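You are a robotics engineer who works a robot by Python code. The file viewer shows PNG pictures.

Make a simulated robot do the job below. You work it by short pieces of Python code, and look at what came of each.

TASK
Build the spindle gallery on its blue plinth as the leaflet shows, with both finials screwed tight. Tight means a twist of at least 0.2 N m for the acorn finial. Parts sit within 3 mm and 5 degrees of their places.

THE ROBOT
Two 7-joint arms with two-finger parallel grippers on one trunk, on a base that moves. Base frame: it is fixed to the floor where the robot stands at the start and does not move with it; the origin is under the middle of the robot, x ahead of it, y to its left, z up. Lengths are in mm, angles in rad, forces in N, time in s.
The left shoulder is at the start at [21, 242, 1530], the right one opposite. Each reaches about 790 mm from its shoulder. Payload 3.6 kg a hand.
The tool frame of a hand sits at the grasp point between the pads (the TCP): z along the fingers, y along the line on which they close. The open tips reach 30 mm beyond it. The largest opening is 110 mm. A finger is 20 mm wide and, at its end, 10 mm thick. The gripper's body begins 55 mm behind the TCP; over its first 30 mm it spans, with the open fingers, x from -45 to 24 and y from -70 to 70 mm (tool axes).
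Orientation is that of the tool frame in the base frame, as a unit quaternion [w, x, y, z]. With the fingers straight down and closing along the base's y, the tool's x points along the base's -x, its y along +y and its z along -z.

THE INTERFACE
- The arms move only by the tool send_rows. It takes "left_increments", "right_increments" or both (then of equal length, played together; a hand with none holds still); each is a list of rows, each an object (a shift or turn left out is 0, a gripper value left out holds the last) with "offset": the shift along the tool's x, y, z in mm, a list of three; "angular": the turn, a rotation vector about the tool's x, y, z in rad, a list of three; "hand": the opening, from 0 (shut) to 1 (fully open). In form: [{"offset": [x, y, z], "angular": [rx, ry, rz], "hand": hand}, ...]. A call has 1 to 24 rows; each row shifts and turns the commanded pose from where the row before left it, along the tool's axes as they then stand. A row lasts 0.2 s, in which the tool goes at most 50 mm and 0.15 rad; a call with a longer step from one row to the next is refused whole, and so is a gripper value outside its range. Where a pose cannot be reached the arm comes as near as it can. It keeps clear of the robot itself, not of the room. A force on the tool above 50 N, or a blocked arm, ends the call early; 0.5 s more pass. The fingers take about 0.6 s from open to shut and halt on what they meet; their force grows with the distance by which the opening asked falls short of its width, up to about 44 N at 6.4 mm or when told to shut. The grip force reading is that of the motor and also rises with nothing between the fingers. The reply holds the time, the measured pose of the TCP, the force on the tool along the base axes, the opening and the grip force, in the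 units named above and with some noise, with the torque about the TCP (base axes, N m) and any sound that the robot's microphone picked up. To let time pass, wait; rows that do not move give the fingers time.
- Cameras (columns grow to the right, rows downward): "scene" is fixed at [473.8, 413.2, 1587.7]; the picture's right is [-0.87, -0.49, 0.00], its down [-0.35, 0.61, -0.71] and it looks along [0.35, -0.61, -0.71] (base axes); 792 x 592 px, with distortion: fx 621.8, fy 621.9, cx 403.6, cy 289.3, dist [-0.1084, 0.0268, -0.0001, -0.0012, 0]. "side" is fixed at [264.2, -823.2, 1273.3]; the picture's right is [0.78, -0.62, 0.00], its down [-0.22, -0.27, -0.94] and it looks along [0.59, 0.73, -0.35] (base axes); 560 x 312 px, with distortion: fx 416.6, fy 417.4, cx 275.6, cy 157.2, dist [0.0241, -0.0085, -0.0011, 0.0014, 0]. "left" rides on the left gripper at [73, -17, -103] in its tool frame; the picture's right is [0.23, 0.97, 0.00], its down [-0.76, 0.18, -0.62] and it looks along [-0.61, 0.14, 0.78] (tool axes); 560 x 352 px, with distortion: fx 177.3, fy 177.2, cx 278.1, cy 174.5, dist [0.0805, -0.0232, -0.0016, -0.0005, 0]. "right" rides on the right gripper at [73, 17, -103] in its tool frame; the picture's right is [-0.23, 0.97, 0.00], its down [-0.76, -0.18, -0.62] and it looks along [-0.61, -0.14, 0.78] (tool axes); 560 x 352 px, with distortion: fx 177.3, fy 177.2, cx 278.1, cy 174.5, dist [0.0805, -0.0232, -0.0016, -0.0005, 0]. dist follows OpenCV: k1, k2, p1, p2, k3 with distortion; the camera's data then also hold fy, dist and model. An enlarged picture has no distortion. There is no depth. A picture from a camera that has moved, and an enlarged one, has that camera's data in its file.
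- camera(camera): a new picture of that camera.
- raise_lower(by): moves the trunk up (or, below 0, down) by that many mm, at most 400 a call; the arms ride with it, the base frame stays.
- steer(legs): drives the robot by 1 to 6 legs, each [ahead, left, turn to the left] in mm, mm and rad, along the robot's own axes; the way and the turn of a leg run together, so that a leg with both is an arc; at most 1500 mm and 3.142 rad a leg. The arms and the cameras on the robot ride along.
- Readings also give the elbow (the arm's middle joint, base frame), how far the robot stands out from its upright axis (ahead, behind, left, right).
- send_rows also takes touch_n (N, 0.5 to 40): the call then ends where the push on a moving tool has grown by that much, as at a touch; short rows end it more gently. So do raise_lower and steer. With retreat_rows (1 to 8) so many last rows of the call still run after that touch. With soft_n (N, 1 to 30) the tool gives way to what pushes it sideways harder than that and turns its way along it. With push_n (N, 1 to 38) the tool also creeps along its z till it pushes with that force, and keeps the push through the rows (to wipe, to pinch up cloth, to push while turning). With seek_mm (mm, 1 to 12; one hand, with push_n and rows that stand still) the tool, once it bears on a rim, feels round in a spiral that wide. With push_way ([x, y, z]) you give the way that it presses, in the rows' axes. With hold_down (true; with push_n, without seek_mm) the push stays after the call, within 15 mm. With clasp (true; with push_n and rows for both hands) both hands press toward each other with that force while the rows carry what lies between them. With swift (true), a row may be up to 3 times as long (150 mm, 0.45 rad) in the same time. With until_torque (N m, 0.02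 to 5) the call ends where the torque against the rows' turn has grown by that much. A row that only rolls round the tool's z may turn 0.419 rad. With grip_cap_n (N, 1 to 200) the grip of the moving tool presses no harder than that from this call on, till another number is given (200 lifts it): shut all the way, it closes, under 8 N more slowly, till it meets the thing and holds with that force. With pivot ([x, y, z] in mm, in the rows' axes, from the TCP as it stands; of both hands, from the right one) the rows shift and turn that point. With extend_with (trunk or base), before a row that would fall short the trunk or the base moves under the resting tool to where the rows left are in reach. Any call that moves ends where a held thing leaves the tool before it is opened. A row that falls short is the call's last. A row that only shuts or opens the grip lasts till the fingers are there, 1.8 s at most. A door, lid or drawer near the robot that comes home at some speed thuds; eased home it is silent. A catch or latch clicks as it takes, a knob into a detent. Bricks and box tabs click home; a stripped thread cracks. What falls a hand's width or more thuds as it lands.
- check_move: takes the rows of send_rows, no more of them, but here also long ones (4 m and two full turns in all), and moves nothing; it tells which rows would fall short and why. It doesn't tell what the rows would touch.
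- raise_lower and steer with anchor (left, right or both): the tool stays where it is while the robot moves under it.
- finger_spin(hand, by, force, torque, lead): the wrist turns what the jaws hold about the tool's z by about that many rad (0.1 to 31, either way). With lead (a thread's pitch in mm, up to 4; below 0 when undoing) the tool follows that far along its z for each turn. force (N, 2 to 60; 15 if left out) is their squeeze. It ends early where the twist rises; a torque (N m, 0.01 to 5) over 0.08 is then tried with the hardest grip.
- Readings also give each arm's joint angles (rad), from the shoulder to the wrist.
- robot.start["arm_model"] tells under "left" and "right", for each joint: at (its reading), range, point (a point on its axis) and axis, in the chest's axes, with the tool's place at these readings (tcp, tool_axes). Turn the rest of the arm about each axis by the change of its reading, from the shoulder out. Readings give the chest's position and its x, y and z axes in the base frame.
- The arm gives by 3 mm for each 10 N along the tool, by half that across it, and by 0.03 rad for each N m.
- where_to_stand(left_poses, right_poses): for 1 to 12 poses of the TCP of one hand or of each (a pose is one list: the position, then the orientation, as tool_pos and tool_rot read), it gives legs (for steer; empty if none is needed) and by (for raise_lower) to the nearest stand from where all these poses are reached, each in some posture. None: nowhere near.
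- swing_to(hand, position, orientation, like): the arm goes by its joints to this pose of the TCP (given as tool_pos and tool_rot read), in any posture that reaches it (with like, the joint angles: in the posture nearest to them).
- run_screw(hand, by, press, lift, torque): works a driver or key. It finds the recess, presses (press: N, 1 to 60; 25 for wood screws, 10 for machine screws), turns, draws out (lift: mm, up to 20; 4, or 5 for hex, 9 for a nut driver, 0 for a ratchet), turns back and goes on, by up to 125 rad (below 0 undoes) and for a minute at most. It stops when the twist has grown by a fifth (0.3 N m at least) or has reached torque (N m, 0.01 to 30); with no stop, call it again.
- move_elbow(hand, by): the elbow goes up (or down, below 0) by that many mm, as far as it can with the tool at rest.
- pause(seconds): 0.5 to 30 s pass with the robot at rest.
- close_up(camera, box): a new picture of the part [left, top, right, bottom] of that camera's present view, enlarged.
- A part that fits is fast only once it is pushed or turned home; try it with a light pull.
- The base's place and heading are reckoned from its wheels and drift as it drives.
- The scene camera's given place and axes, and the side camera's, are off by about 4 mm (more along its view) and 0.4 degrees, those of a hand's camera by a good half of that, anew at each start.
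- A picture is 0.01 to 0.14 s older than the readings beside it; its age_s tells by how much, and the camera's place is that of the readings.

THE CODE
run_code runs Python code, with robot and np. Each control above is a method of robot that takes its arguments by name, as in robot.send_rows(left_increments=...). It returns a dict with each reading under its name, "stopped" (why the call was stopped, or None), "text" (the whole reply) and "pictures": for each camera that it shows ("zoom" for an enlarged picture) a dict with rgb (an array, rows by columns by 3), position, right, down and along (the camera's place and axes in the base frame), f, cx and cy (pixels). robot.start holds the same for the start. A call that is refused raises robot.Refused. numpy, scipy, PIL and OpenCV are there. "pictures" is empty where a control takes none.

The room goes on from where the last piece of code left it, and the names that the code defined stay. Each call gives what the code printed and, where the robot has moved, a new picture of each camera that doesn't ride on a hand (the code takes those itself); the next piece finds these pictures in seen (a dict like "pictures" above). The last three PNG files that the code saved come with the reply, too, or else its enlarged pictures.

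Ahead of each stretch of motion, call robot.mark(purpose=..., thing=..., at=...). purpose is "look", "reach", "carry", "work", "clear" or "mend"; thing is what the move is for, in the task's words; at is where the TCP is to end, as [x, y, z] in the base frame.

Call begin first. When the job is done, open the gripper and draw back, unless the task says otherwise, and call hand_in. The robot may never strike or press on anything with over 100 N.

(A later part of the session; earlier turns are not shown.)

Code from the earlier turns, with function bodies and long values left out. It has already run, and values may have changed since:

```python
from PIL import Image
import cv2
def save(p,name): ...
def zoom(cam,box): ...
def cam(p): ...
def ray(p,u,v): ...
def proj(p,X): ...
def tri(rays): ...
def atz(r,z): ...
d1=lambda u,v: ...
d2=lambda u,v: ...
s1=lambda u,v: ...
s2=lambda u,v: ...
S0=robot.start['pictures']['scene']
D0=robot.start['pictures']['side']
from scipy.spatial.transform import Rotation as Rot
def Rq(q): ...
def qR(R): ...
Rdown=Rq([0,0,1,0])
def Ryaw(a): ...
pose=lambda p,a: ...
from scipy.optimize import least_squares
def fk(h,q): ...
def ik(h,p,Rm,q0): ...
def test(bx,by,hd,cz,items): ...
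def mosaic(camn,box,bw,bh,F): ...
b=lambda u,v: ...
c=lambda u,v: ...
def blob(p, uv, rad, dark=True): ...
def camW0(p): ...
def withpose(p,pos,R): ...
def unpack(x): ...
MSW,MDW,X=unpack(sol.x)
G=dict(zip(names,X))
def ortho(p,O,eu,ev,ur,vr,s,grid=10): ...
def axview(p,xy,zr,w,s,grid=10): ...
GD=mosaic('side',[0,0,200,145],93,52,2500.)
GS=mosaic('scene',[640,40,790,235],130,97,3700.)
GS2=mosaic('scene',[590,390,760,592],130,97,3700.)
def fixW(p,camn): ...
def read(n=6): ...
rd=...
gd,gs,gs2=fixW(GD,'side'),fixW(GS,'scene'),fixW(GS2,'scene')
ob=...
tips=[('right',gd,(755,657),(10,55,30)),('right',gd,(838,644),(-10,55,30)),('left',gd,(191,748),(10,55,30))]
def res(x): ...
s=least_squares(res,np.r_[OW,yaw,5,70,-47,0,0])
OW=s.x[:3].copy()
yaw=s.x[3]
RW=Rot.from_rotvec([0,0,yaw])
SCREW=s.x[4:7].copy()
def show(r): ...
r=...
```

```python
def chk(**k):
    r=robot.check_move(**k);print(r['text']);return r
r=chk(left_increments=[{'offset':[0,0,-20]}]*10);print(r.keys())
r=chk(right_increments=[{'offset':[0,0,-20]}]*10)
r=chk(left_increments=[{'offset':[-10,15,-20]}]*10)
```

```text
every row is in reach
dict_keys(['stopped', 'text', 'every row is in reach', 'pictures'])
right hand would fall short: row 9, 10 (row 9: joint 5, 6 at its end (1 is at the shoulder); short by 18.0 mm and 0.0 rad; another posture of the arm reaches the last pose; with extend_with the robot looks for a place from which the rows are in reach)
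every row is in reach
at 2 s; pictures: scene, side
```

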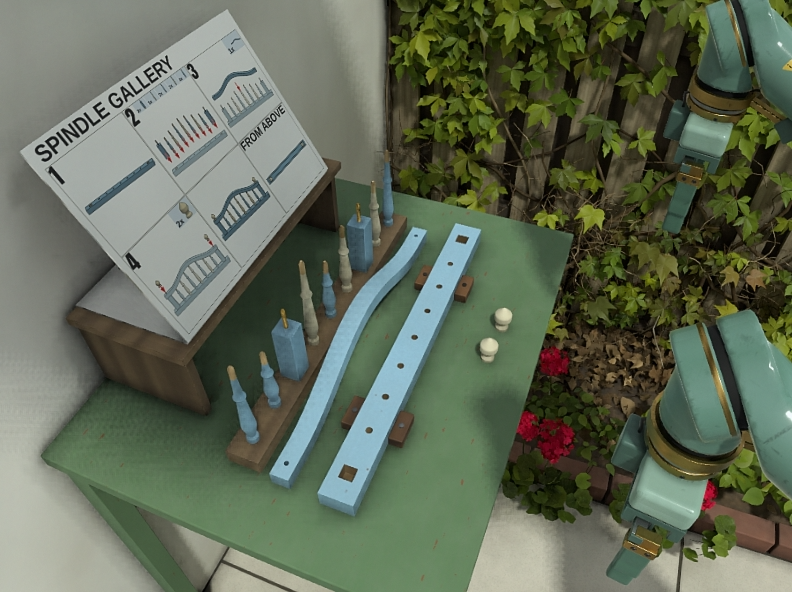

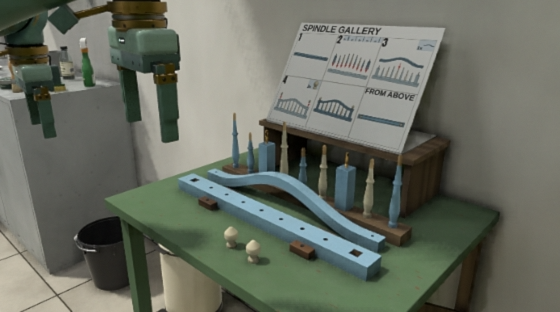

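```python
cur={'left':(np.array([402.1,92.6,1058.4]),Rdown),'right':(np.array([469.8,-296.0,1137.1]),Rdown)}
def rows_from(p,R,poses):
    rows=[]
    for t in poses:
        P,Q=t[0],t[1];row={'offset':[float(v) for v in R.inv().apply(P-p)],'angular':[float(v) for v in (R.inv()*Q).as_rotvec()]}
        if len(t)>2 and t[2] is not None: row['hand']=float(np.clip(t[2]/110,0,1))
        rows.append(row);p,R=P,Q
    return rows
def dry(h,seq,d,y0,cz):
    poses=[(np.array([X+d+.4,Y-y0,830+Zz+1510-cz]),Ryaw(a)) for X,Y,Zz,a in seq]
    print(h,d,y0,cz,robot.check_move(**{h+'_increments':rows_from(*cur[h],poses)})['text'][:600])
seqR=[(145,62,215,0),(145,62,172,0),(145,62,215,0),(110,45,265,0),(0,0,205,0),(0,0,175,0),(145,-248,162,0),(90,-180,230,0),(0,-60,165,0),(145,-62,138,0),(120,20,232,0),(0,120,200,0),(0,120,142,0),(145,0,117,0),(0,-180,121,0),(145,-124,100,0),(0,-250,104,0),(84,14,230,1.57),(84,14,58,1.57),(84,14,245,1.57),(0,0,245,1.57),(0,0,188,1.57),(-118,-96,15,0),(0,-250,200,0)]
seqL=[(145,248,215,0),(145,248,162,0),(100,180,230,0),(0,60,200,0),(0,60,165,0),(145,186,117,0),(0,180,121,0),(145,124,100,0),(100,170,190,0),(0,250,104,0),(-114,-27,100,0),(-114,-27,15,0),(0,250,200,0)]
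for d,y0,cz in[(400,80,1310),(400,80,1340),(385,80,1350)]:
    dry('right',seqR,d,y0,cz);dry('left',seqL,d,y0,cz)
```

```text
right 400 80 1310 right hand would fall short: row 12, 13, 14 (row 12: the arm would meet the other arm; short by 70.0 mm and 0.0 rad; another posture of the arm reaches the last pose; with extend_with the robot looks for a place from which the rows are in reach)
left 400 80 1310 every row is in reach
right 400 80 1340 right hand would fall short: row 12, 13, 14 (row 12: the arm would meet the other arm; short by 72.0 mm and 0.0 rad; another posture of the arm reaches the last pose; with extend_with the robot looks for a place from which the rows are in reach)
left 400 80 1340 every row is in reach
right 385 80 1350 right hand would fall short: row 12, 13, 14 (row 12: the arm would meet the other arm; short by 80.0 mm and 0.0 rad; another posture of the arm reaches the last pose; with extend_with the robot looks for a place from which the rows are in reach)
left 385 80 1350 every row is in reach
at 2 s; pictures: scene, side
```

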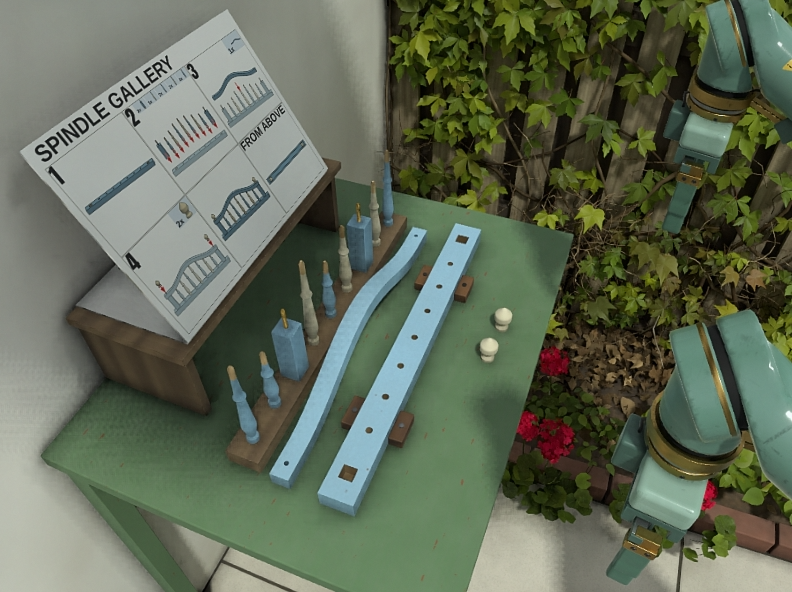

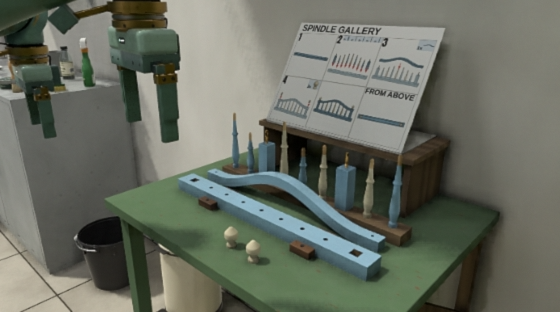

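```python
from scipy.spatial.transform import Slerp
def lin(p,R,P,Q,n,hand=None):
    sl=Slerp([0,1],Rot.concatenate([R,Q]));out=[]
    for i in range(1,n+1):
        t=i/n;t=t*t*(3-2*t);out.append((p+(np.array(P,float)-p)*t,sl(t),hand))
    return out
robot.mark(purpose='reach',thing='spindles',at=[480,-200,1040])
r=robot.send_rows(left_increments=rows_from(*cur['left'],lin(*cur['left'],[245,300,1115],Rdown,9,36)),right_increments=rows_from(*cur['right'],lin(*cur['right'],[480,-200,1210],Rdown,9,36)))
show(r)
if not r['stopped']:
    r=robot.raise_lower(by=-170);show(r)
```

```text
time_s: 4.6
left_tool_pos: [245.4, 300.1, 1113.5]
left_tool_rot: [0.0, 0.001, 1.0, 0.0]
left_force: [-0.1, 0.1, 0.2]
left_torque: [0.0, 0.0, 0.0]
left_opening: 36.1
left_grasp_force: 0.1
left_joint angles: [-0.209, -0.049, 0.244, 2.264, 1.243, -2.8, 0.99]
left_elbow: [-18.4, 230.0, 1196.0]
right_tool_pos: [479.3, -200.3, 1208.1]
right_tool_rot: [0.001, 0.001, 1.0, -0.002]
right_force: [0.4, -0.2, -0.5]
right_torque: [0.02, 0.03, -0.02]
right_opening: 36.2
right_grasp_force: 0.1
right_joint angles: [0.689, 0.262, -0.45, 1.541, 2.428, 2.81, 2.375]
right_elbow: [235.0, -307.8, 1290.6]
left joints allow a turn about the tool's z of: [4.363, 0.0]
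right joints allow a turn about the tool's z of: [0.698, -5.585]
trunk travel left (down, up): [-622.0, 141.0]
robot x, y, heading: [0.4, -3.8, -0.001]
stands out: [538.0, 279.0, 356.0, 380.0]
chest position: [2.2, 0.1, 1509.4]
chest axes: [[1.0, 0.0, -0.0052], [0.0, 1.0, 0.0001], [0.0052, -0.0001, 1.0]]
time_s: 7.3
left_tool_pos: [244.8, 299.3, 943.4]
left_tool_rot: [0.0, 0.001, 1.0, 0.0]
left_force: [0.3, 0.2, -0.1]
left_torque: [-0.02, -0.03, 0.01]
left_opening: 36.1
left_grasp_force: 0.0
left_joint angles: [-0.215, -0.059, 0.257, 2.314, 1.258, -2.808, 0.99]
left_elbow: [-15.7, 229.6, 1026.7]
right_tool_pos: [479.9, -201.3, 1041.3]
right_tool_rot: [0.0, 0.001, 1.0, 0.002]
right_force: [-0.4, 0.0, 0.2]
right_torque: [-0.03, 0.02, -0.03]
right_opening: 36.2
right_grasp_force: 0.1
right_joint angles: [0.712, 0.302, -0.473, 1.611, 2.428, 2.875, 2.368]
right_elbow: [243.5, -322.7, 1114.2]
trunk travel left (down, up): [-452.0, 311.0]
robot x, y, heading: [0.4, -3.8, -0.001]
stands out: [539.0, 279.0, 357.0, 393.0]
chest position: [16.9, 0.7, 1338.4]
chest axes: [[0.9989, 0.0, -0.0461], [0.0, 1.0, -0.0001], [0.0461, 0.0001, 0.9989]]
at 7 s; pictures: scene, side
```

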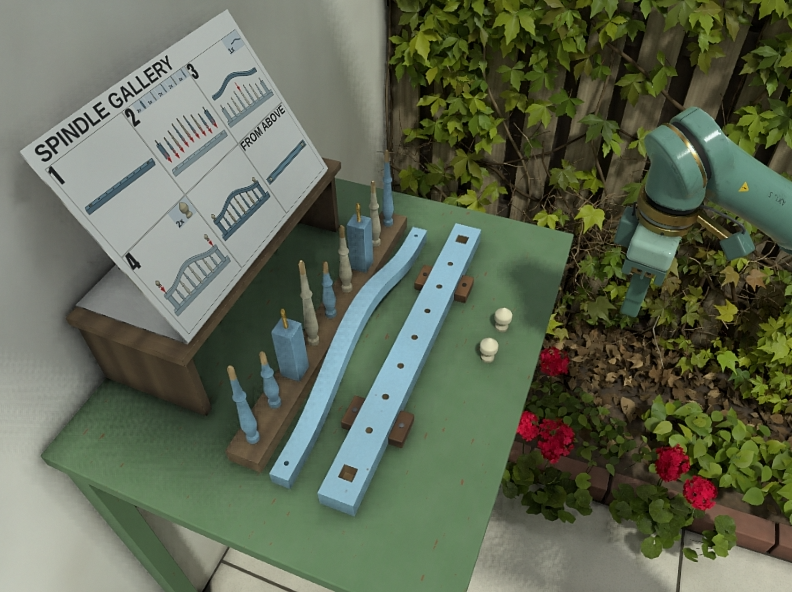

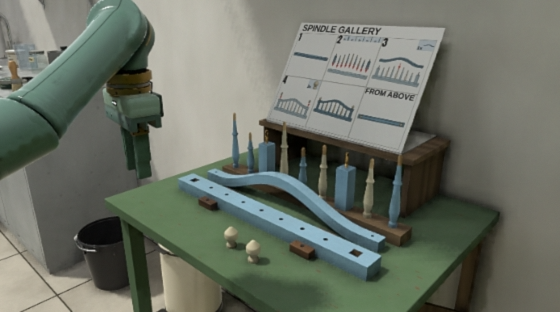

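```python
L1=robot.camera(camera='left')['pictures']['left'];R1=robot.camera(camera='right')['pictures']['right']
Image.fromarray(np.vstack([L1['rgb'],R1['rgb']])).resize((1120,1408),Image.LANCZOS).save('a.png')
```

```text
at 7 s; pictures: a.png
```

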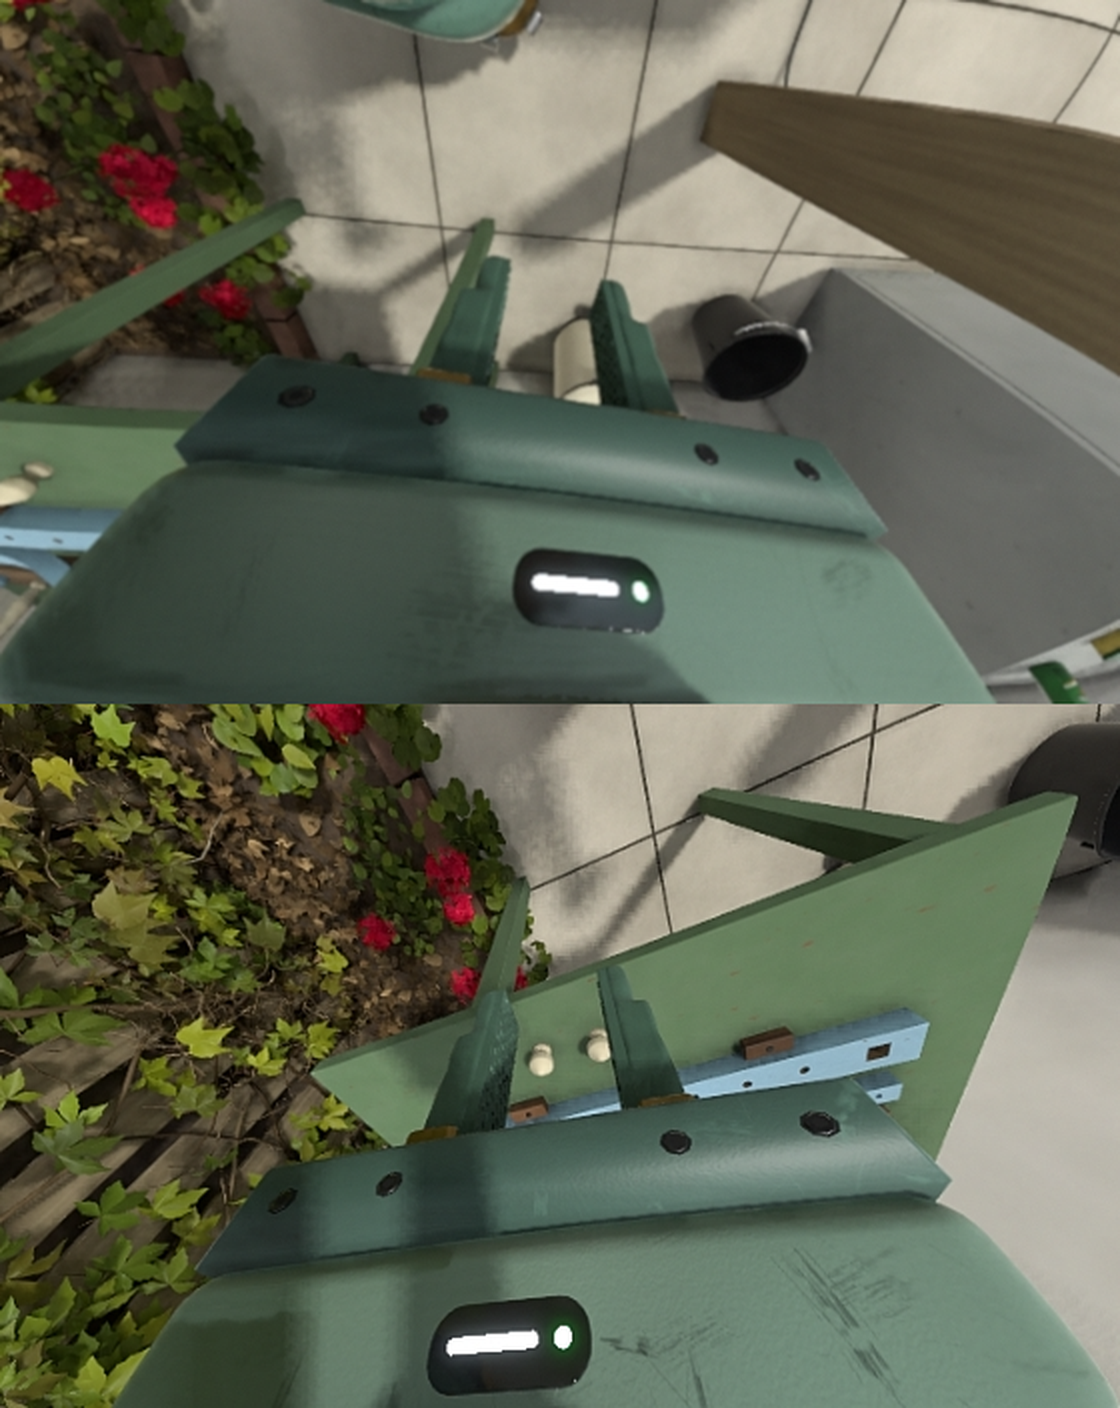

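```python
for uv in[(470,40),(400,28),(325,0),(535,20)]:
    print([atz(ray(L1,uv[0]/2,uv[1]/2),z) for z in(100,250,600,750)])
toW=lambda p:RW.inv().apply(np.array(p,float)-OW); toB=lambda p:RW.apply(np.array(p,float))+OW
S0W=fixW(S0,'scene')
for uv in[(573,235),(471,590),(520,418)]: print(atz(ray(S0W,*uv),-30))
for uv in[(570,520),(612,492),(715,562),(640,520)]: print(atz(ray(S0W,*uv),-830),atz(ray(S0W,*uv),-730))
print(toW(atz(ray(L1,300/2,205/2),0)),toW(atz(ray(L1,487/2,221/2),0)),toB([-412,80,0]))
```

```text
[array([190.92, 116.2 , 100.  ]), array([187.7 , 142.52, 250.  ]), array([180.21, 203.94, 600.  ]), array([176.99, 230.26, 750.  ])]
[array([206.54, -14.91, 100.  ]), array([200.86,  32.15, 250.  ]), array([187.59, 141.96, 600.  ]), array([181.91, 189.02, 750.  ])]
[array([ 201.39, -145.96,  100.  ]), array([196.52, -78.17, 250.  ]), array([185.16,  80.  , 600.  ]), array([180.29, 147.79, 750.  ])]
[array([133.9 , 234.88, 100.  ]), array([139.71, 242.43, 250.  ]), array([153.25, 260.04, 600.  ]), array([159.06, 267.59, 750.  ])]
[-188.46 -375.36  -30.  ]
[-194.38  325.74  -30.  ]
[-189.5    65.58  -30.  ]
[-373.64 -215.27 -830.  ] [-363.11 -163.89 -730.  ]
[-467.76 -334.8  -830.  ] [-451.24 -275.83 -730.  ]
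[-754.57 -227.51 -830.  ] [-719.81 -175.36 -730.  ]
[-552.24 -278.63 -830.  ] [-530.35 -223.23 -730.  ]
[-140.23 -163.55 -830.  ] [-149.52  344.23 -830.  ] [ 345.27 -128.33  830.  ]
at 7 s; pictures: none, as the robot has not moved
```

```python
robot.mark(purpose='reach',thing='spindles',at=[848,-255,1041])
r=robot.steer(legs=[[335,-144,0.1454]]);show(r)
```

```text
time_s: 15.7
left_tool_pos: [524.7, 213.1, 944.0]
left_tool_rot: [-0.001, -0.064, 0.998, 0.0]
left_force: [0.6, -0.2, 0.2]
left_torque: [-0.02, 0.04, 0.02]
left_opening: 36.1
left_grasp_force: 0.0
left_joint angles: [-0.229, -0.005, 0.225, 2.311, 1.293, -2.791, 1.04]
left_elbow: [268.8, 123.7, 1030.6]
right_tool_pos: [824.8, -252.4, 1039.9]
right_tool_rot: [-0.001, -0.065, 0.998, 0.002]
right_force: [-0.7, -0.4, -0.3]
right_torque: [0.03, 0.03, -0.01]
right_opening: 36.2
right_grasp_force: 0.1
right_joint angles: [0.709, 0.298, -0.469, 1.609, 2.426, 2.869, 2.368]
right_elbow: [600.7, -400.3, 1115.3]
trunk travel left (down, up): [-452.0, 311.0]
robot x, y, heading: [323.6, -118.5, 0.13]
stands out: [540.0, 307.0, 356.0, 392.0]
chest position: [339.0, -114.0, 1338.8]
chest axes: [[0.9905, 0.1297, -0.0461], [-0.1298, 0.9915, 0.0], [0.0457, 0.006, 0.9989]]
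stops so far: 1
stopped in leg 1: the robot was blocked (the scanner: something stands in the base's way); the commanded pose is now the measured one
at 16 s; pictures: scene, side
```

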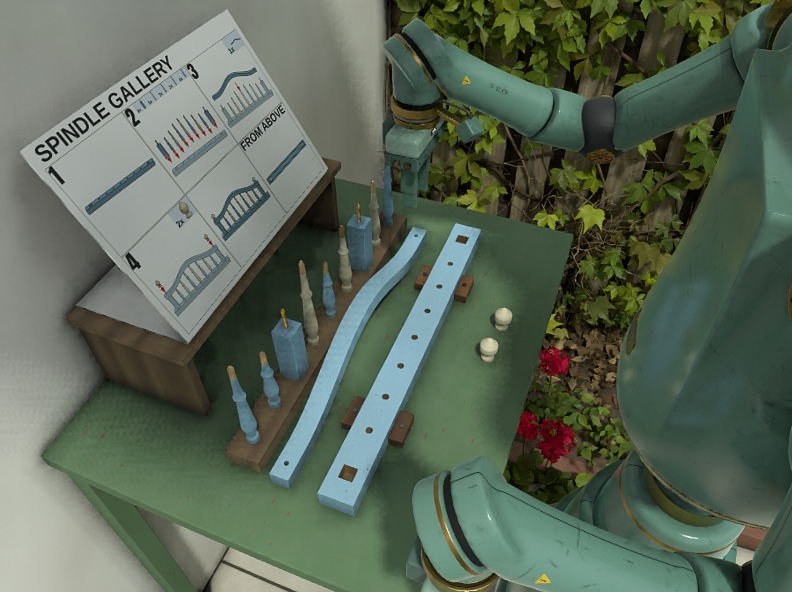

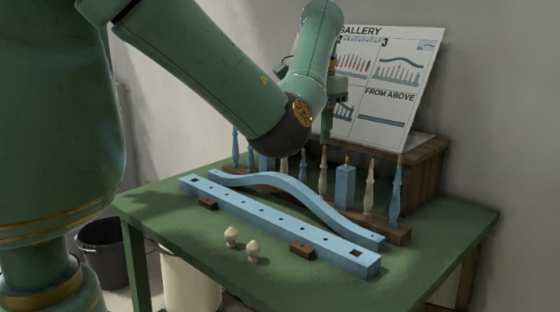

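```python
last=r
def pose_of(r,h): return np.array(r[h+'_tool_pos'],float),Rq(r[h+'_tool_rot'])
def handW(p):
    q=dict(p);q['position']=toW(p['position'])
    for k in('right','down','along'): q[k]=RW.inv().apply(p[k])
    return q
HM=mosaic('right',[130,20,480,230],93,58,1060.);save(HM,'a.png')
def zat(camn,X,w=None):
    if camn in('scene','side'):
        p=fixW(S0 if camn=='scene' else D0,camn);bw,bh=(130,97) if camn=='scene' else (93,52);Wd,Hd=(792,592) if camn=='scene' else (560,312)
    else:
        p=handW(robot.camera(camera=camn)['pictures'][camn]);bw,bh=93,58;Wd,Hd=560,352
    if w: bw,bh=int(bw*w),int(bh*w)
    u,v=proj(p,X);x=int(np.clip(u-bw/2,0,Wd-bw));y=int(np.clip(v-bh/2,0,Hd-bh))
    z=zoom(camn,[x,y,x+bw,y+bh])
    return fixW(z,camn) if camn in('scene','side') else handW(z)
pr,Rr=pose_of(last,'right')
zs=zat('scene',toW(pr)+[0,0,20]);zd=zat('side',toW(pr)+[0,0,10])
def mark_pts(p,Xs,col=(255,0,0)):
    im=p['rgb'].copy()
    for X in Xs:
        u,v=proj(p,X);cv2.circle(im,(int(round(u*16)),int(round(v*16))),24,col,-1,cv2.LINE_AA,4)
    return im
def fpts(p,R,op):
    return [toW(p+R.apply(v)) for v in [[sx*SCREW[0],sy*(SCREW[1]-55+op/2),SCREW[2]] for sx in(1,-1) for sy in(1,-1)]+[[sx*10,sy*op/2,30] for sx in(1,-1) for sy in(1,-1)]]
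Image.fromarray(mark_pts(zs,fpts(pr,Rr,36.2))).save('b.png');Image.fromarray(mark_pts(zd,fpts(pr,Rr,36.2))).save('c.png')
def dry(h,seq):
    poses=[(toB([X,Y,Zz]),Ryaw(a+yaw)) for X,Y,Zz,a in seq]
    print(h,robot.check_move(**{h+'_increments':rows_from(*pose_of(last,h),poses)})['text'][:600])
dry('right',seqR);dry('left',seqL)
```

```text
right every row is in reach
left left hand would fall short: row 8 (row 8: the arm is stretched; short by 18.0 mm and 0.0 rad; another posture of the arm reaches the last pose; with extend_with the robot looks for a place from which the rows are in reach)
at 16 s; pictures: scene, side, b.png, c.png
```

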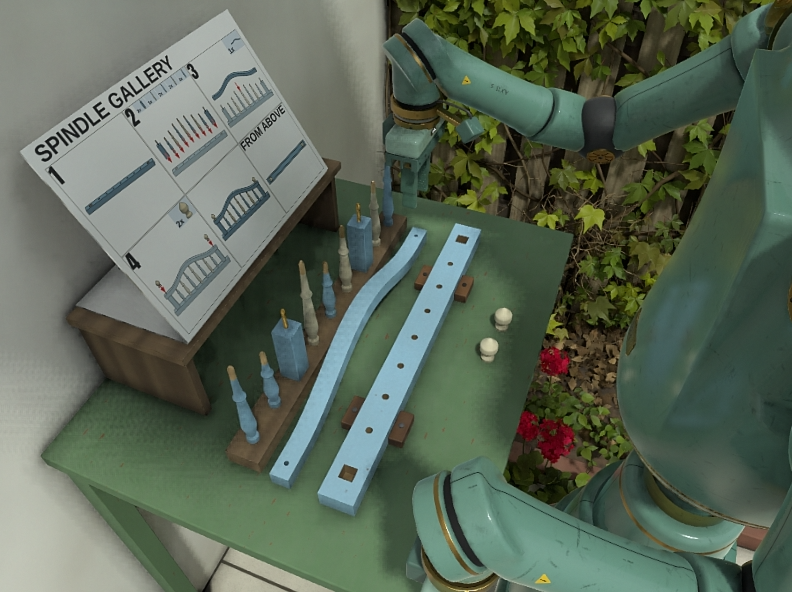

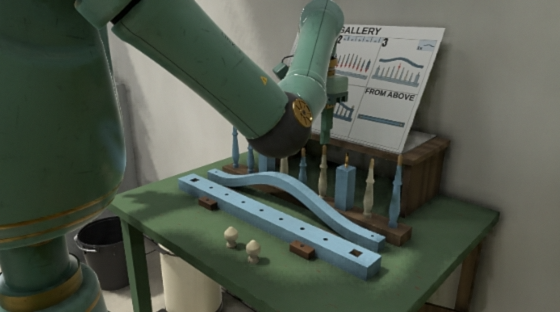

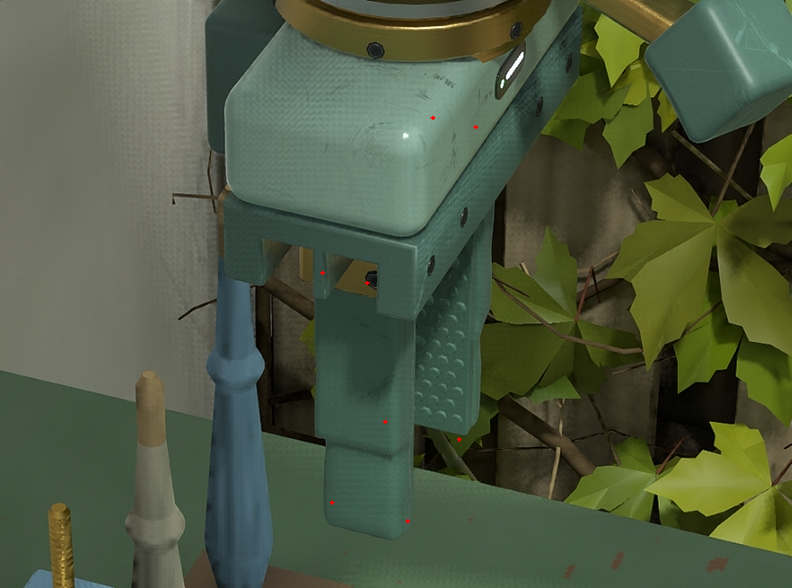

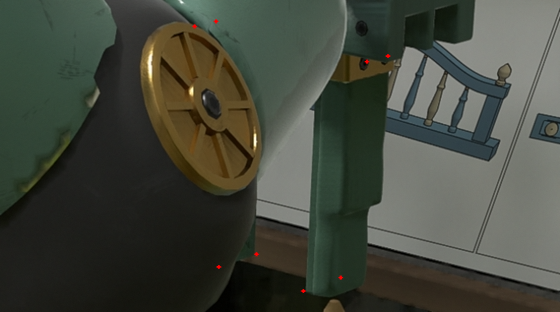

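View /workdir/runs/start0/a.png

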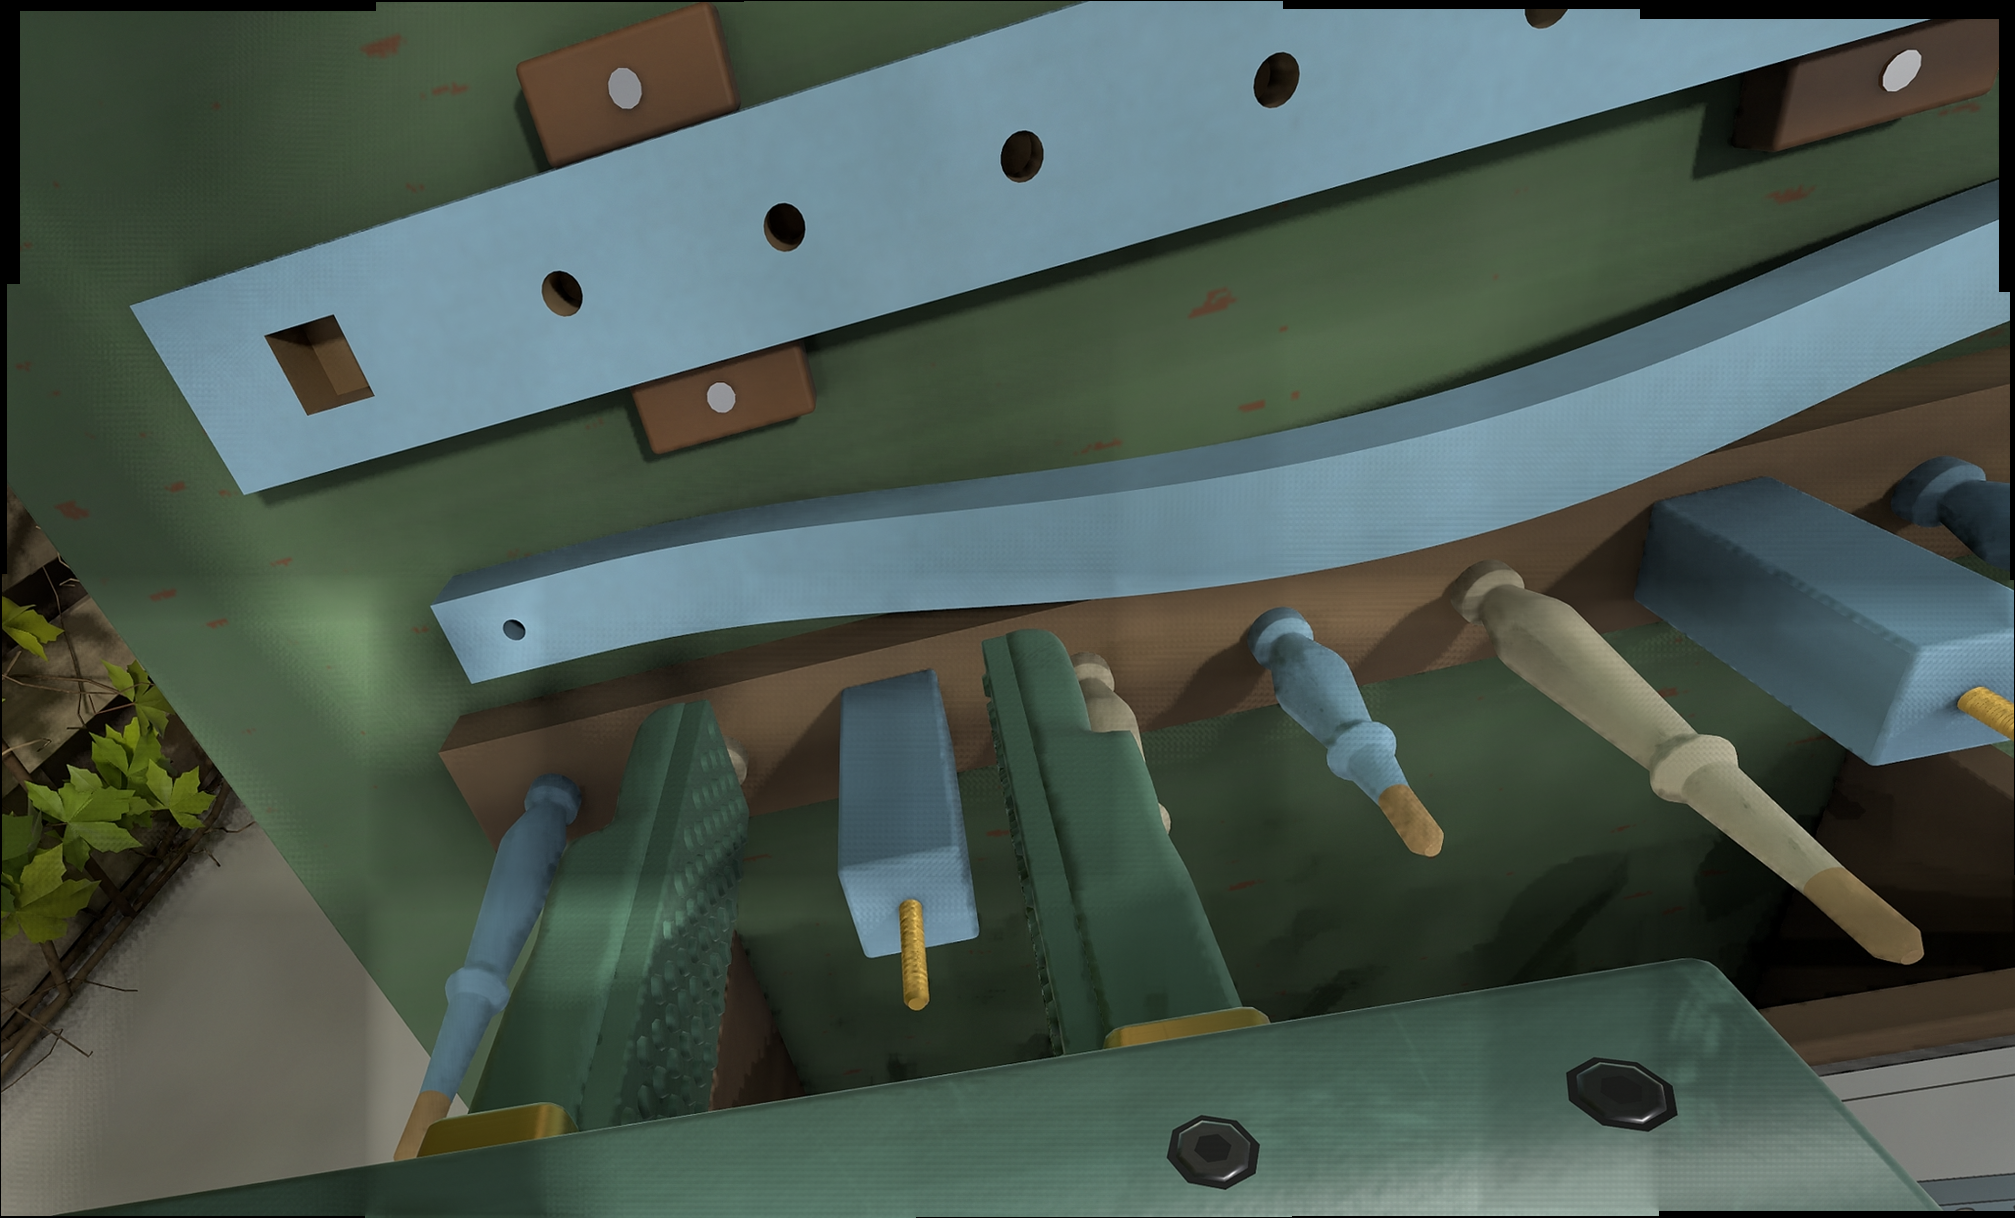

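```python
FE={('h%d'%(i+1)):((0,180-60*i,0),10.3,'d') for i in range(7)}
FE.update(sL=((-.1,249.9,0),22.9,'d'),sR=((-.1,-250.1,0),22.9,'d'),rL=((84.3,264.2,-6),7,'d'),rR=((84.4,-235.7,-6),7,'d'))
for sx in(1,-1):
    for sy in(1,-1): FE['c%d%d'%(sx,sy)]=((36*sx,150*sy,-10.9),8,'b')
def find(p,X,dia,kind,w=None,s=6):
    w=w or dia/2+7;X=np.array(X,float)
    cs=proj(p,X+np.array([[w,w,0],[w,-w,0],[-w,w,0],[-w,-w,0]]));H,Wd=p['rgb'].shape[:2]
    if cs.min()<0 or cs[:,0].max()>Wd or cs[:,1].max()>H: return None
    im=ortho(p,X,[1,0,0],[0,1,0],(-w,w),(-w,w),s,0);g=cv2.GaussianBlur(im[...,2],(0,0),1)
    t,m=cv2.threshold(g,0,1,cv2.THRESH_OTSU+(cv2.THRESH_BINARY_INV if kind=='d' else cv2.THRESH_BINARY))
    n,lab,st,ce=cv2.connectedComponentsWithStats(m);side=20.3 if dia>20 else dia
    for j in range(1,n):
        d=2*np.sqrt(st[j,4]/np.pi)/s
        if abs(d-dia)<.6 and abs(st[j,2]/s-side)<1 and abs(st[j,3]/s-side)<1 and min(st[j,0],st[j,1])>0:
            return X+[ce[j][0]/s-w,w-ce[j][1]/s,0]
def Rc(p): return Rot.from_matrix(np.array([p['right'],p['down'],p['along']]).T)
MOUNT={'left':np.zeros(6),'right':np.zeros(6)}
def corr(p,h,m=None):
    m=MOUNT[h] if m is None else m;R=Rc(p)
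    return withpose(p,np.array(p['position'])+R.apply(m[:3]),R*Rot.from_rotvec(m[3:]/1000))
def hzoom(h,full,X):
    u,v=proj(handW(corr(full,h)),X)
    if not(5<u<555 and 5<v<347): return None
    x=int(np.clip(u-46,0,560-93));y=int(np.clip(v-29,0,352-58));return zoom(h,[x,y,x+93,y+58])
def observe(h,skip=()):
    full=robot.camera(camera=h)['pictures'][h];obs=[];fw=handW(corr(full,h))
    for n,(X,dia,kind) in FE.items():
        d=np.array(X)-fw['position']
        if n in skip or d@fw['along']<.5*np.linalg.norm(d): continue
        z=hzoom(h,full,X)
        if z is None: continue
        zw=handW(corr(z,h));Y=find(zw,X,dia,kind)
        if Y is not None: obs.append((n,np.array(X,float),(proj(zw,Y)-[z['cx'],z['cy']])/z['f']))
    return cam(full),obs
def nproj(p,X):
    d=np.array(X)-p['position'];return np.array([d@p['right'],d@p['down']]).T/np.array(d@p['along'])[...,None]
def pnp(full,obs,h,sp=3,sr=10):
    f=handW(corr(full,h));X=np.array([o[1] for o in obs]);U=np.array([o[2] for o in obs])
    mk=lambda x:withpose(f,f['position']+x[:3],Rot.from_rotvec(x[3:]/1000)*Rc(f))
    s=least_squares(lambda x:np.r_[((nproj(mk(x),X)-U)*1060/.4).ravel(),x[:3]/sp,x[3:]/sr],np.zeros(6),loss='soft_l1',f_scale=2)
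    print('pnp',[o[0] for o in obs],s.x,'rms px %.2f'%(np.sqrt(np.mean(s.fun[:-6]**2))*.4));return mk(s.x)
full,obs=observe('right')
nm=lambda u,v:(np.array([u,v])-[HM['cx'],HM['cy']])/HM['f']
obs+=[('pRf',np.array([-25,-290,0.]),nm(130,306)),('pRb',np.array([25,-290,0.]),nm(244,494.5)),('tP2',np.array([144.8,-124.05,132]),nm(917,1002)),('t5',G['t5'],nm(1433,848)),('t4',G['t4'],nm(1913,954))]
pc=pnp(full,obs,'right')
for o in obs: print(o[0],(nproj(pc,o[1])-o[2])*1060)
VIEWS=[('right',full,obs,pose_of(last,'right'))]
print(Rr.inv().apply(full['position']-pr),(Rr.inv()*Rc(full)).as_matrix().T.round(4).tolist())
```

```text
pnp ['h4', 'h5', 'h6', 'h7', 'sR', 'rL', 'rR', 'c11', 'c1-1', 'c-1-1', 'pRf', 'pRb', 'tP2', 't5', 't4'] [ 0.03 -0.19 -1.37  4.32  3.61 -1.43] rms px 0.62
h4 [0.2  0.06]
h5 [0.32 0.26]
h6 [0.2  0.31]
h7 [0.39 0.08]
sR [-0.25 -0.35]
rL [ 1.13 -0.62]
rR [-0.53  0.11]
c11 [-1.24  0.36]
c1-1 [ 0.77 -0.1 ]
c-1-1 [1.16 0.25]
pRf [-0.54 -0.54]
pRb [-0.45  0.41]
tP2 [-0.78  1.12]
t5 [ 0.8  -0.26]
t4 [-0.98 -0.83]
[  73.43   16.36 -102.61] [[-0.2287, 0.9735, 0.0013], [-0.762, -0.1782, -0.6226], [-0.6059, -0.1434, 0.7825]]
at 16 s; pictures: 132_zoom.png, 133_zoom.png, 134_zoom.png
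```

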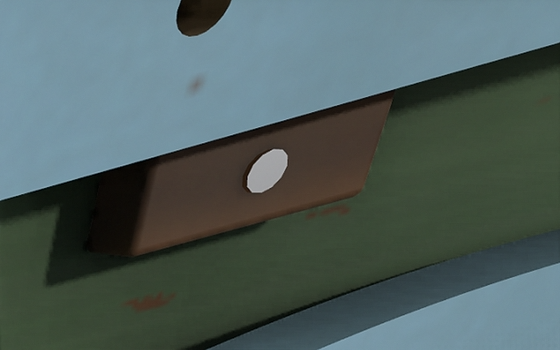

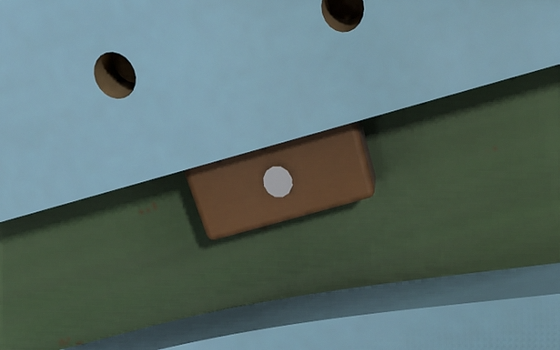

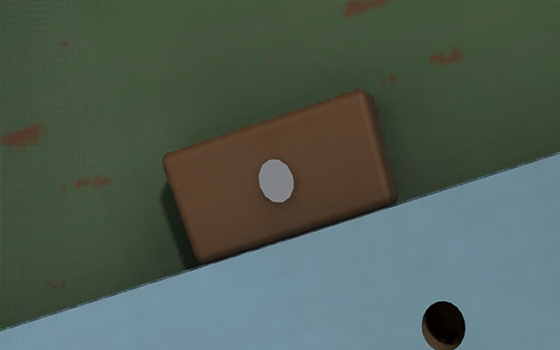

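```python
def crop(p,uv,w,s):
    u,v=int(uv[0]),int(uv[1]);im=cv2.resize(p['rgb'][v-w:v+w,u-w:u+w],None,fx=s,fy=s,interpolation=cv2.INTER_CUBIC)
    im=np.clip(im*1.8,0,255).astype(np.uint8)
    for x in range((u-w)//10*10+10,u+w,10):
        X=int((x-u+w+.5)*s);cv2.line(im,(X,0),(X,8),(255,255,0));cv2.putText(im,str(x),(X-12,20),0,.35,(255,255,0))
        for y in range((v-w)//10*10+10,v+w,10): cv2.circle(im,(X,int((y-v+w+.5)*s)),1,(255,255,0),-1)
    for y in range((v-w)//10*10+10,v+w,10): cv2.putText(im,str(y),(0,int((y-v+w+.5)*s)+4),0,.35,(255,255,0))
    return im
Image.fromarray(np.vstack([np.hstack([crop(HM,(715,750),70,5),crop(HM,(1010,680),70,5)]),np.hstack([crop(zs,(440,430),70,5),crop(zs,(410,250),70,5)])])).save('a.png')
```

```text
at 16 s; pictures: a.png
```

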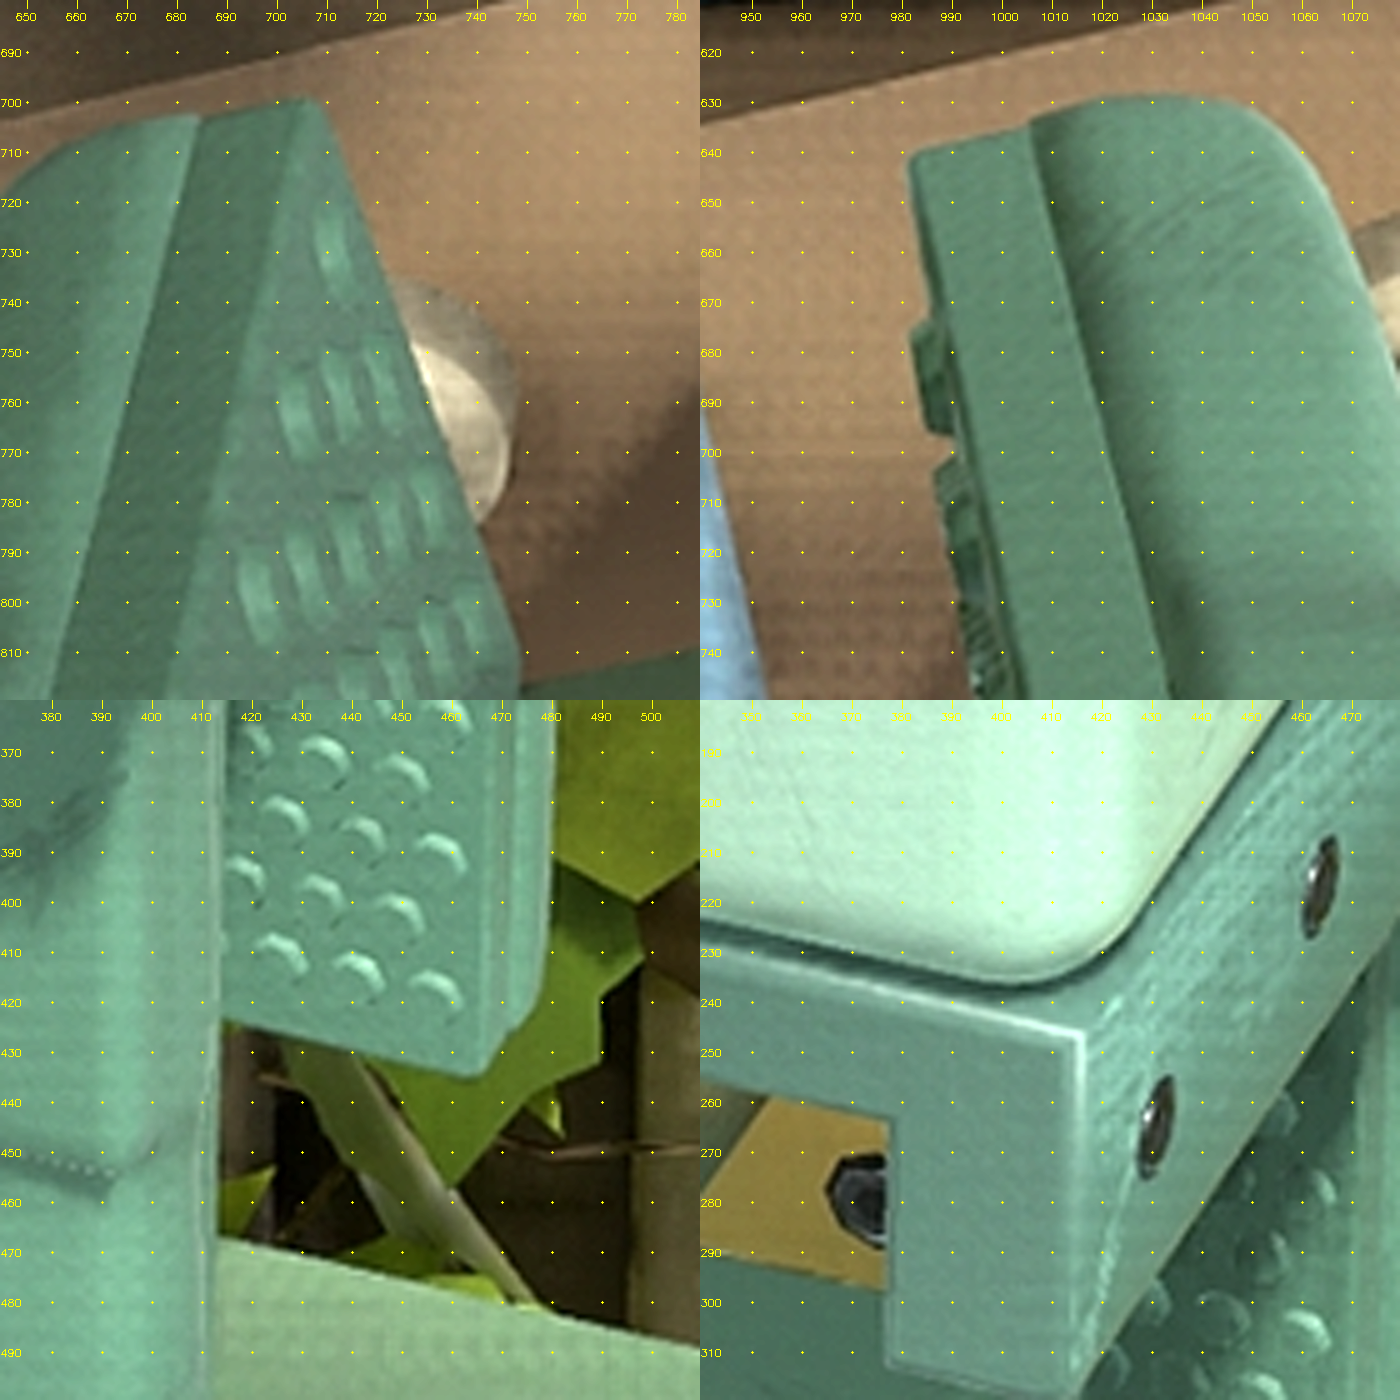

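```python
HMW=withpose(HM,pc['position'],Rc(pc))
NOM={'right':(np.array([73.,17,-102.6]),Rot.from_matrix(np.array([[-.2275,.9738,0],[-.7615,-.1779,-.6233],[-.6069,-.1418,.782]]).T)),'left':(np.array([73.,-17,-102.6]),Rot.from_matrix(np.array([[.2275,.9738,0],[-.7615,.1779,-.6233],[-.6069,.1418,.782]]).T))}
RtW=RW.inv()*Rr
def res(x):
    T=x[:3];R=Rot.from_rotvec(x[3:6]/1000)*RtW;a,b_,sx,s1_,s2_,sz=x[6:];r=[]
    for p,uv,v,w in[(HMW,(707.5,697.5),(a,-b_,30),1),(HMW,(980.5,640),(a,b_,30),1),(HMW,(750.5,809),(-a,-b_,30),.5),(zs,(466,435.5),(a,-b_,30),1),(HMW,(1214,1149),(sx,s1_,sz),.3),(HMW,(1621,1092),(sx,s2_,sz),.3),(zs,(464,217),(sx,s1_,sz),1),(zs,(431,265),(sx,s2_,sz),1),(zs,(540,104),(sx,-s1_,sz),1),(zs,(569,61),(sx,-s2_,sz),1),(zd,(361,28),(sx,-s2_,sz),1),(zs,(374.5,279.5),(SCREW[0],SCREW[1]-55+18.1,SCREW[2]),.5),(zd,(364,65),(SCREW[0],-(SCREW[1]-55+18.1),SCREW[2]),.5)]:
        r+=list(w*(proj(p,T+R.apply(v))-uv))
    return np.r_[r,x[3:5]/1.5,x[5]/5]
s=least_squares(res,np.r_[toW(pr),0,0,0,10,18,24,25,45,-62]);print(s.x,toW(pr),s.fun)
Tt=s.x[:3];Rt=Rot.from_rotvec(s.x[3:6]/1000)*RtW;GP=s.x[6:]
TC={'right':(Rt.inv().apply(pc['position']-Tt),Rt.inv()*Rc(pc))};print(TC['right'][0],(NOM['right'][1].inv()*TC['right'][1]).as_rotvec()*1000)
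```

```text
[  43.75 -112.98  210.28    1.     -0.89   -7.18    9.49   18.92   23.25   25.36   45.9   -64.26] [  44.69 -111.77  209.9 ] [ 0.33 -1.19 -0.2  -0.94 -1.5  -0.39 -2.62 -1.43  0.17 -2.91  0.36 -2.97 -1.57 -2.45 -1.51 -3.01 -0.57 -0.31 -0.04  0.17  0.27 -1.15 -1.38 -0.32
  1.65 -1.84  0.67 -0.59 -1.44]
[  72.5    16.97 -100.9 ] [ 6.02  3.46 -3.04]
at 16 s; pictures: none, as the robot has not moved
```

```python
OW=OW+RW.apply([.9,1.2,-.2])
CMD={h:pose_of(last,h) for h in('left','right')}
def RT(a=0,tilt=(0,0,0)): return RW*Rot.from_rotvec(np.array(tilt,float))*Ryaw(a)
def curve(pts,rad):
    pts=[np.array(p,float) for p in pts];out=[pts[0]]
    for i in range(1,len(pts)-1):
        a,b_,c_=pts[i-1:i+2];la,lc=np.linalg.norm(b_-a),np.linalg.norm(c_-b_);r_=rad[i-1] if np.ndim(rad) else rad
        p0=b_+(a-b_)/la*min(r_,la*(.95 if i==1 else .5));p1=b_+(c_-b_)/lc*min(r_,lc*(.95 if i==len(pts)-2 else .5))
        out+=[(1-t)**2*p0+2*t*(1-t)*b_+t*t*p1 for t in np.linspace(0,1,15)]
    out.append(pts[-1]);out=np.array(out);return out,np.r_[0,np.cumsum(np.linalg.norm(np.diff(out,axis=0),axis=1))]
def plan(h,wps,Q=None,hand=None,rad=30,v=32,n=None,turn=(0,1),hand_at=0):
    p,R=CMD[h];Q=R if Q is None else Q;pts,sl=curve([p]+[toB(w) for w in wps],rad)
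    ang=(R.inv()*Q).magnitude()
    n=n or int(min(24,max(3,np.ceil(1.5*sl[-1]/v),np.ceil(np.sqrt(sl[-1])*.7),np.ceil(1.5*ang/.14/(turn[1]-turn[0])))))
    S=Slerp([0,1],Rot.concatenate([R,Q]));out=[]
    for i in range(1,n+1):
        t=i/n;t=t*t*(3-2*t)
        out.append((np.array([np.interp(t*sl[-1],sl,pts[:,k]) for k in range(3)]),S(np.clip((t-turn[0])/(turn[1]-turn[0]),0,1)),hand if t>=hand_at else None))
    return out
STD=('time_s','left_','right_','trunk travel','robot x','stands out','chest ')
def brief(r,hs):
    for h in hs:
        p,R=pose_of(r,h);print(h,'W',toW(p),'rot mrad',(RW.inv()*R*Rdown.inv()).as_rotvec()*1000,'F',RW.inv().apply(r[h+'_force']),'T',RW.inv().apply(r[h+'_torque']),'open',r[h+'_opening'],'grip',r[h+'_grasp_force'],'q',r[h+'_joint angles'])
    for l in r['text'].split('\n'):
        if not l.startswith(STD): print('  !',l)
def run(poses,**k):
    global last
    r=robot.send_rows(**{h+'_increments':rows_from(*CMD[h],P) for h,P in poses.items()},**k);last=r
    reset='commanded pose is now' in r['text'] or r['stopped']
    for h,P in poses.items(): CMD[h]=pose_of(r,h) if (reset or 'push_n' in k or 'soft_n' in k) else P[-1][:2]
    brief(r,poses);return r
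def go(h,wps,Q=None,hand=None,opts={},**k): return run({h:plan(h,wps,Q,hand,**k)},**opts)
def step(h,dW,n=1,hand=None,dR=(0,0,0),still=0,**k):
    p,R=CMD[h];P=[(p+RW.apply(np.array(dW,float))*i/n,Rot.from_rotvec(RW.apply(np.array(dR,float))*i/n)*R,hand) for i in range(1,n+1)]
    return run({h:P+[P[-1]]*still},**k)
def mk(purpose,thing,w): robot.mark(purpose=purpose,thing=thing,at=[float(round(x,1)) for x in toB(w)])
def look(h,skip=()):
    full,obs=observe(h,skip);pc=pnp(full,obs,h);VIEWS.append((h,full,obs,pose_of(last,h)))
    R=Rc(pc)*TC[h][1].inv();T=pc['position']-R.apply(TC[h][0])
    print('tool by camera',T,(R*Rdown.inv()).as_rotvec()*1000);return full,pc,T,R
def hz(h,full,pc,X,w=1):
    f=withpose(full,pc['position'],Rc(pc));u,v=proj(f,X);bw,bh=int(93*w),int(58*w);x=int(np.clip(u-bw/2,0,560-bw));y=int(np.clip(v-bh/2,0,352-bh))
    return withpose(zoom(h,[x,y,x+bw,y+bh]),pc['position'],Rc(pc))
RACK={'t1':(247.7,156.7),'t2':(185.7,112.5),'P1':(123.95,132),'t4':(61.8,166.5),'t5':(-.1,112.5),'t6':(-62.1,133.5),'P2':(-124.05,132),'t8':(-186,133.5),'t9':(-248,156.7)};RX=144.75
mk('reach','tallest cream spindle',[RX,61.8,171.5])
go('right',[[RX,61.8,204]],RT(0),hand=26)
full,pc,T,R=look('right')
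z=hz('right',full,pc,[RX,61.8,165],2);Image.fromarray(mark_pts(z,[[RX,61.8,166.5],[RX,61.8,-4],T+R.apply([0,0,30])])).resize((1120,704)).save('a.png')
```

```text
right W [143.81  61.35 205.8 ] rot mrad [-2.28 -3.84 -6.33] F [ 0.2  -0.03  0.9 ] T [-0.01  0.   -0.01] open 26.4 grip 0.1 q [1.138, -0.363, -0.091, 0.534, 2.377, 2.033, 2.81]
  ! right joints allow a turn about the tool's z of: [0.175, -5.934]
  ! stops so far: 1
pnp ['h7', 'sR', 'rR', 'c1-1'] [ 0.76  2.08 -3.57 -0.13  2.3  -2.99] rms px 0.38
tool by camera [144.91  61.41 203.71] [ -3.78  -5.78 -13.3 ]
at 18 s; pictures: scene, side, a.png
```

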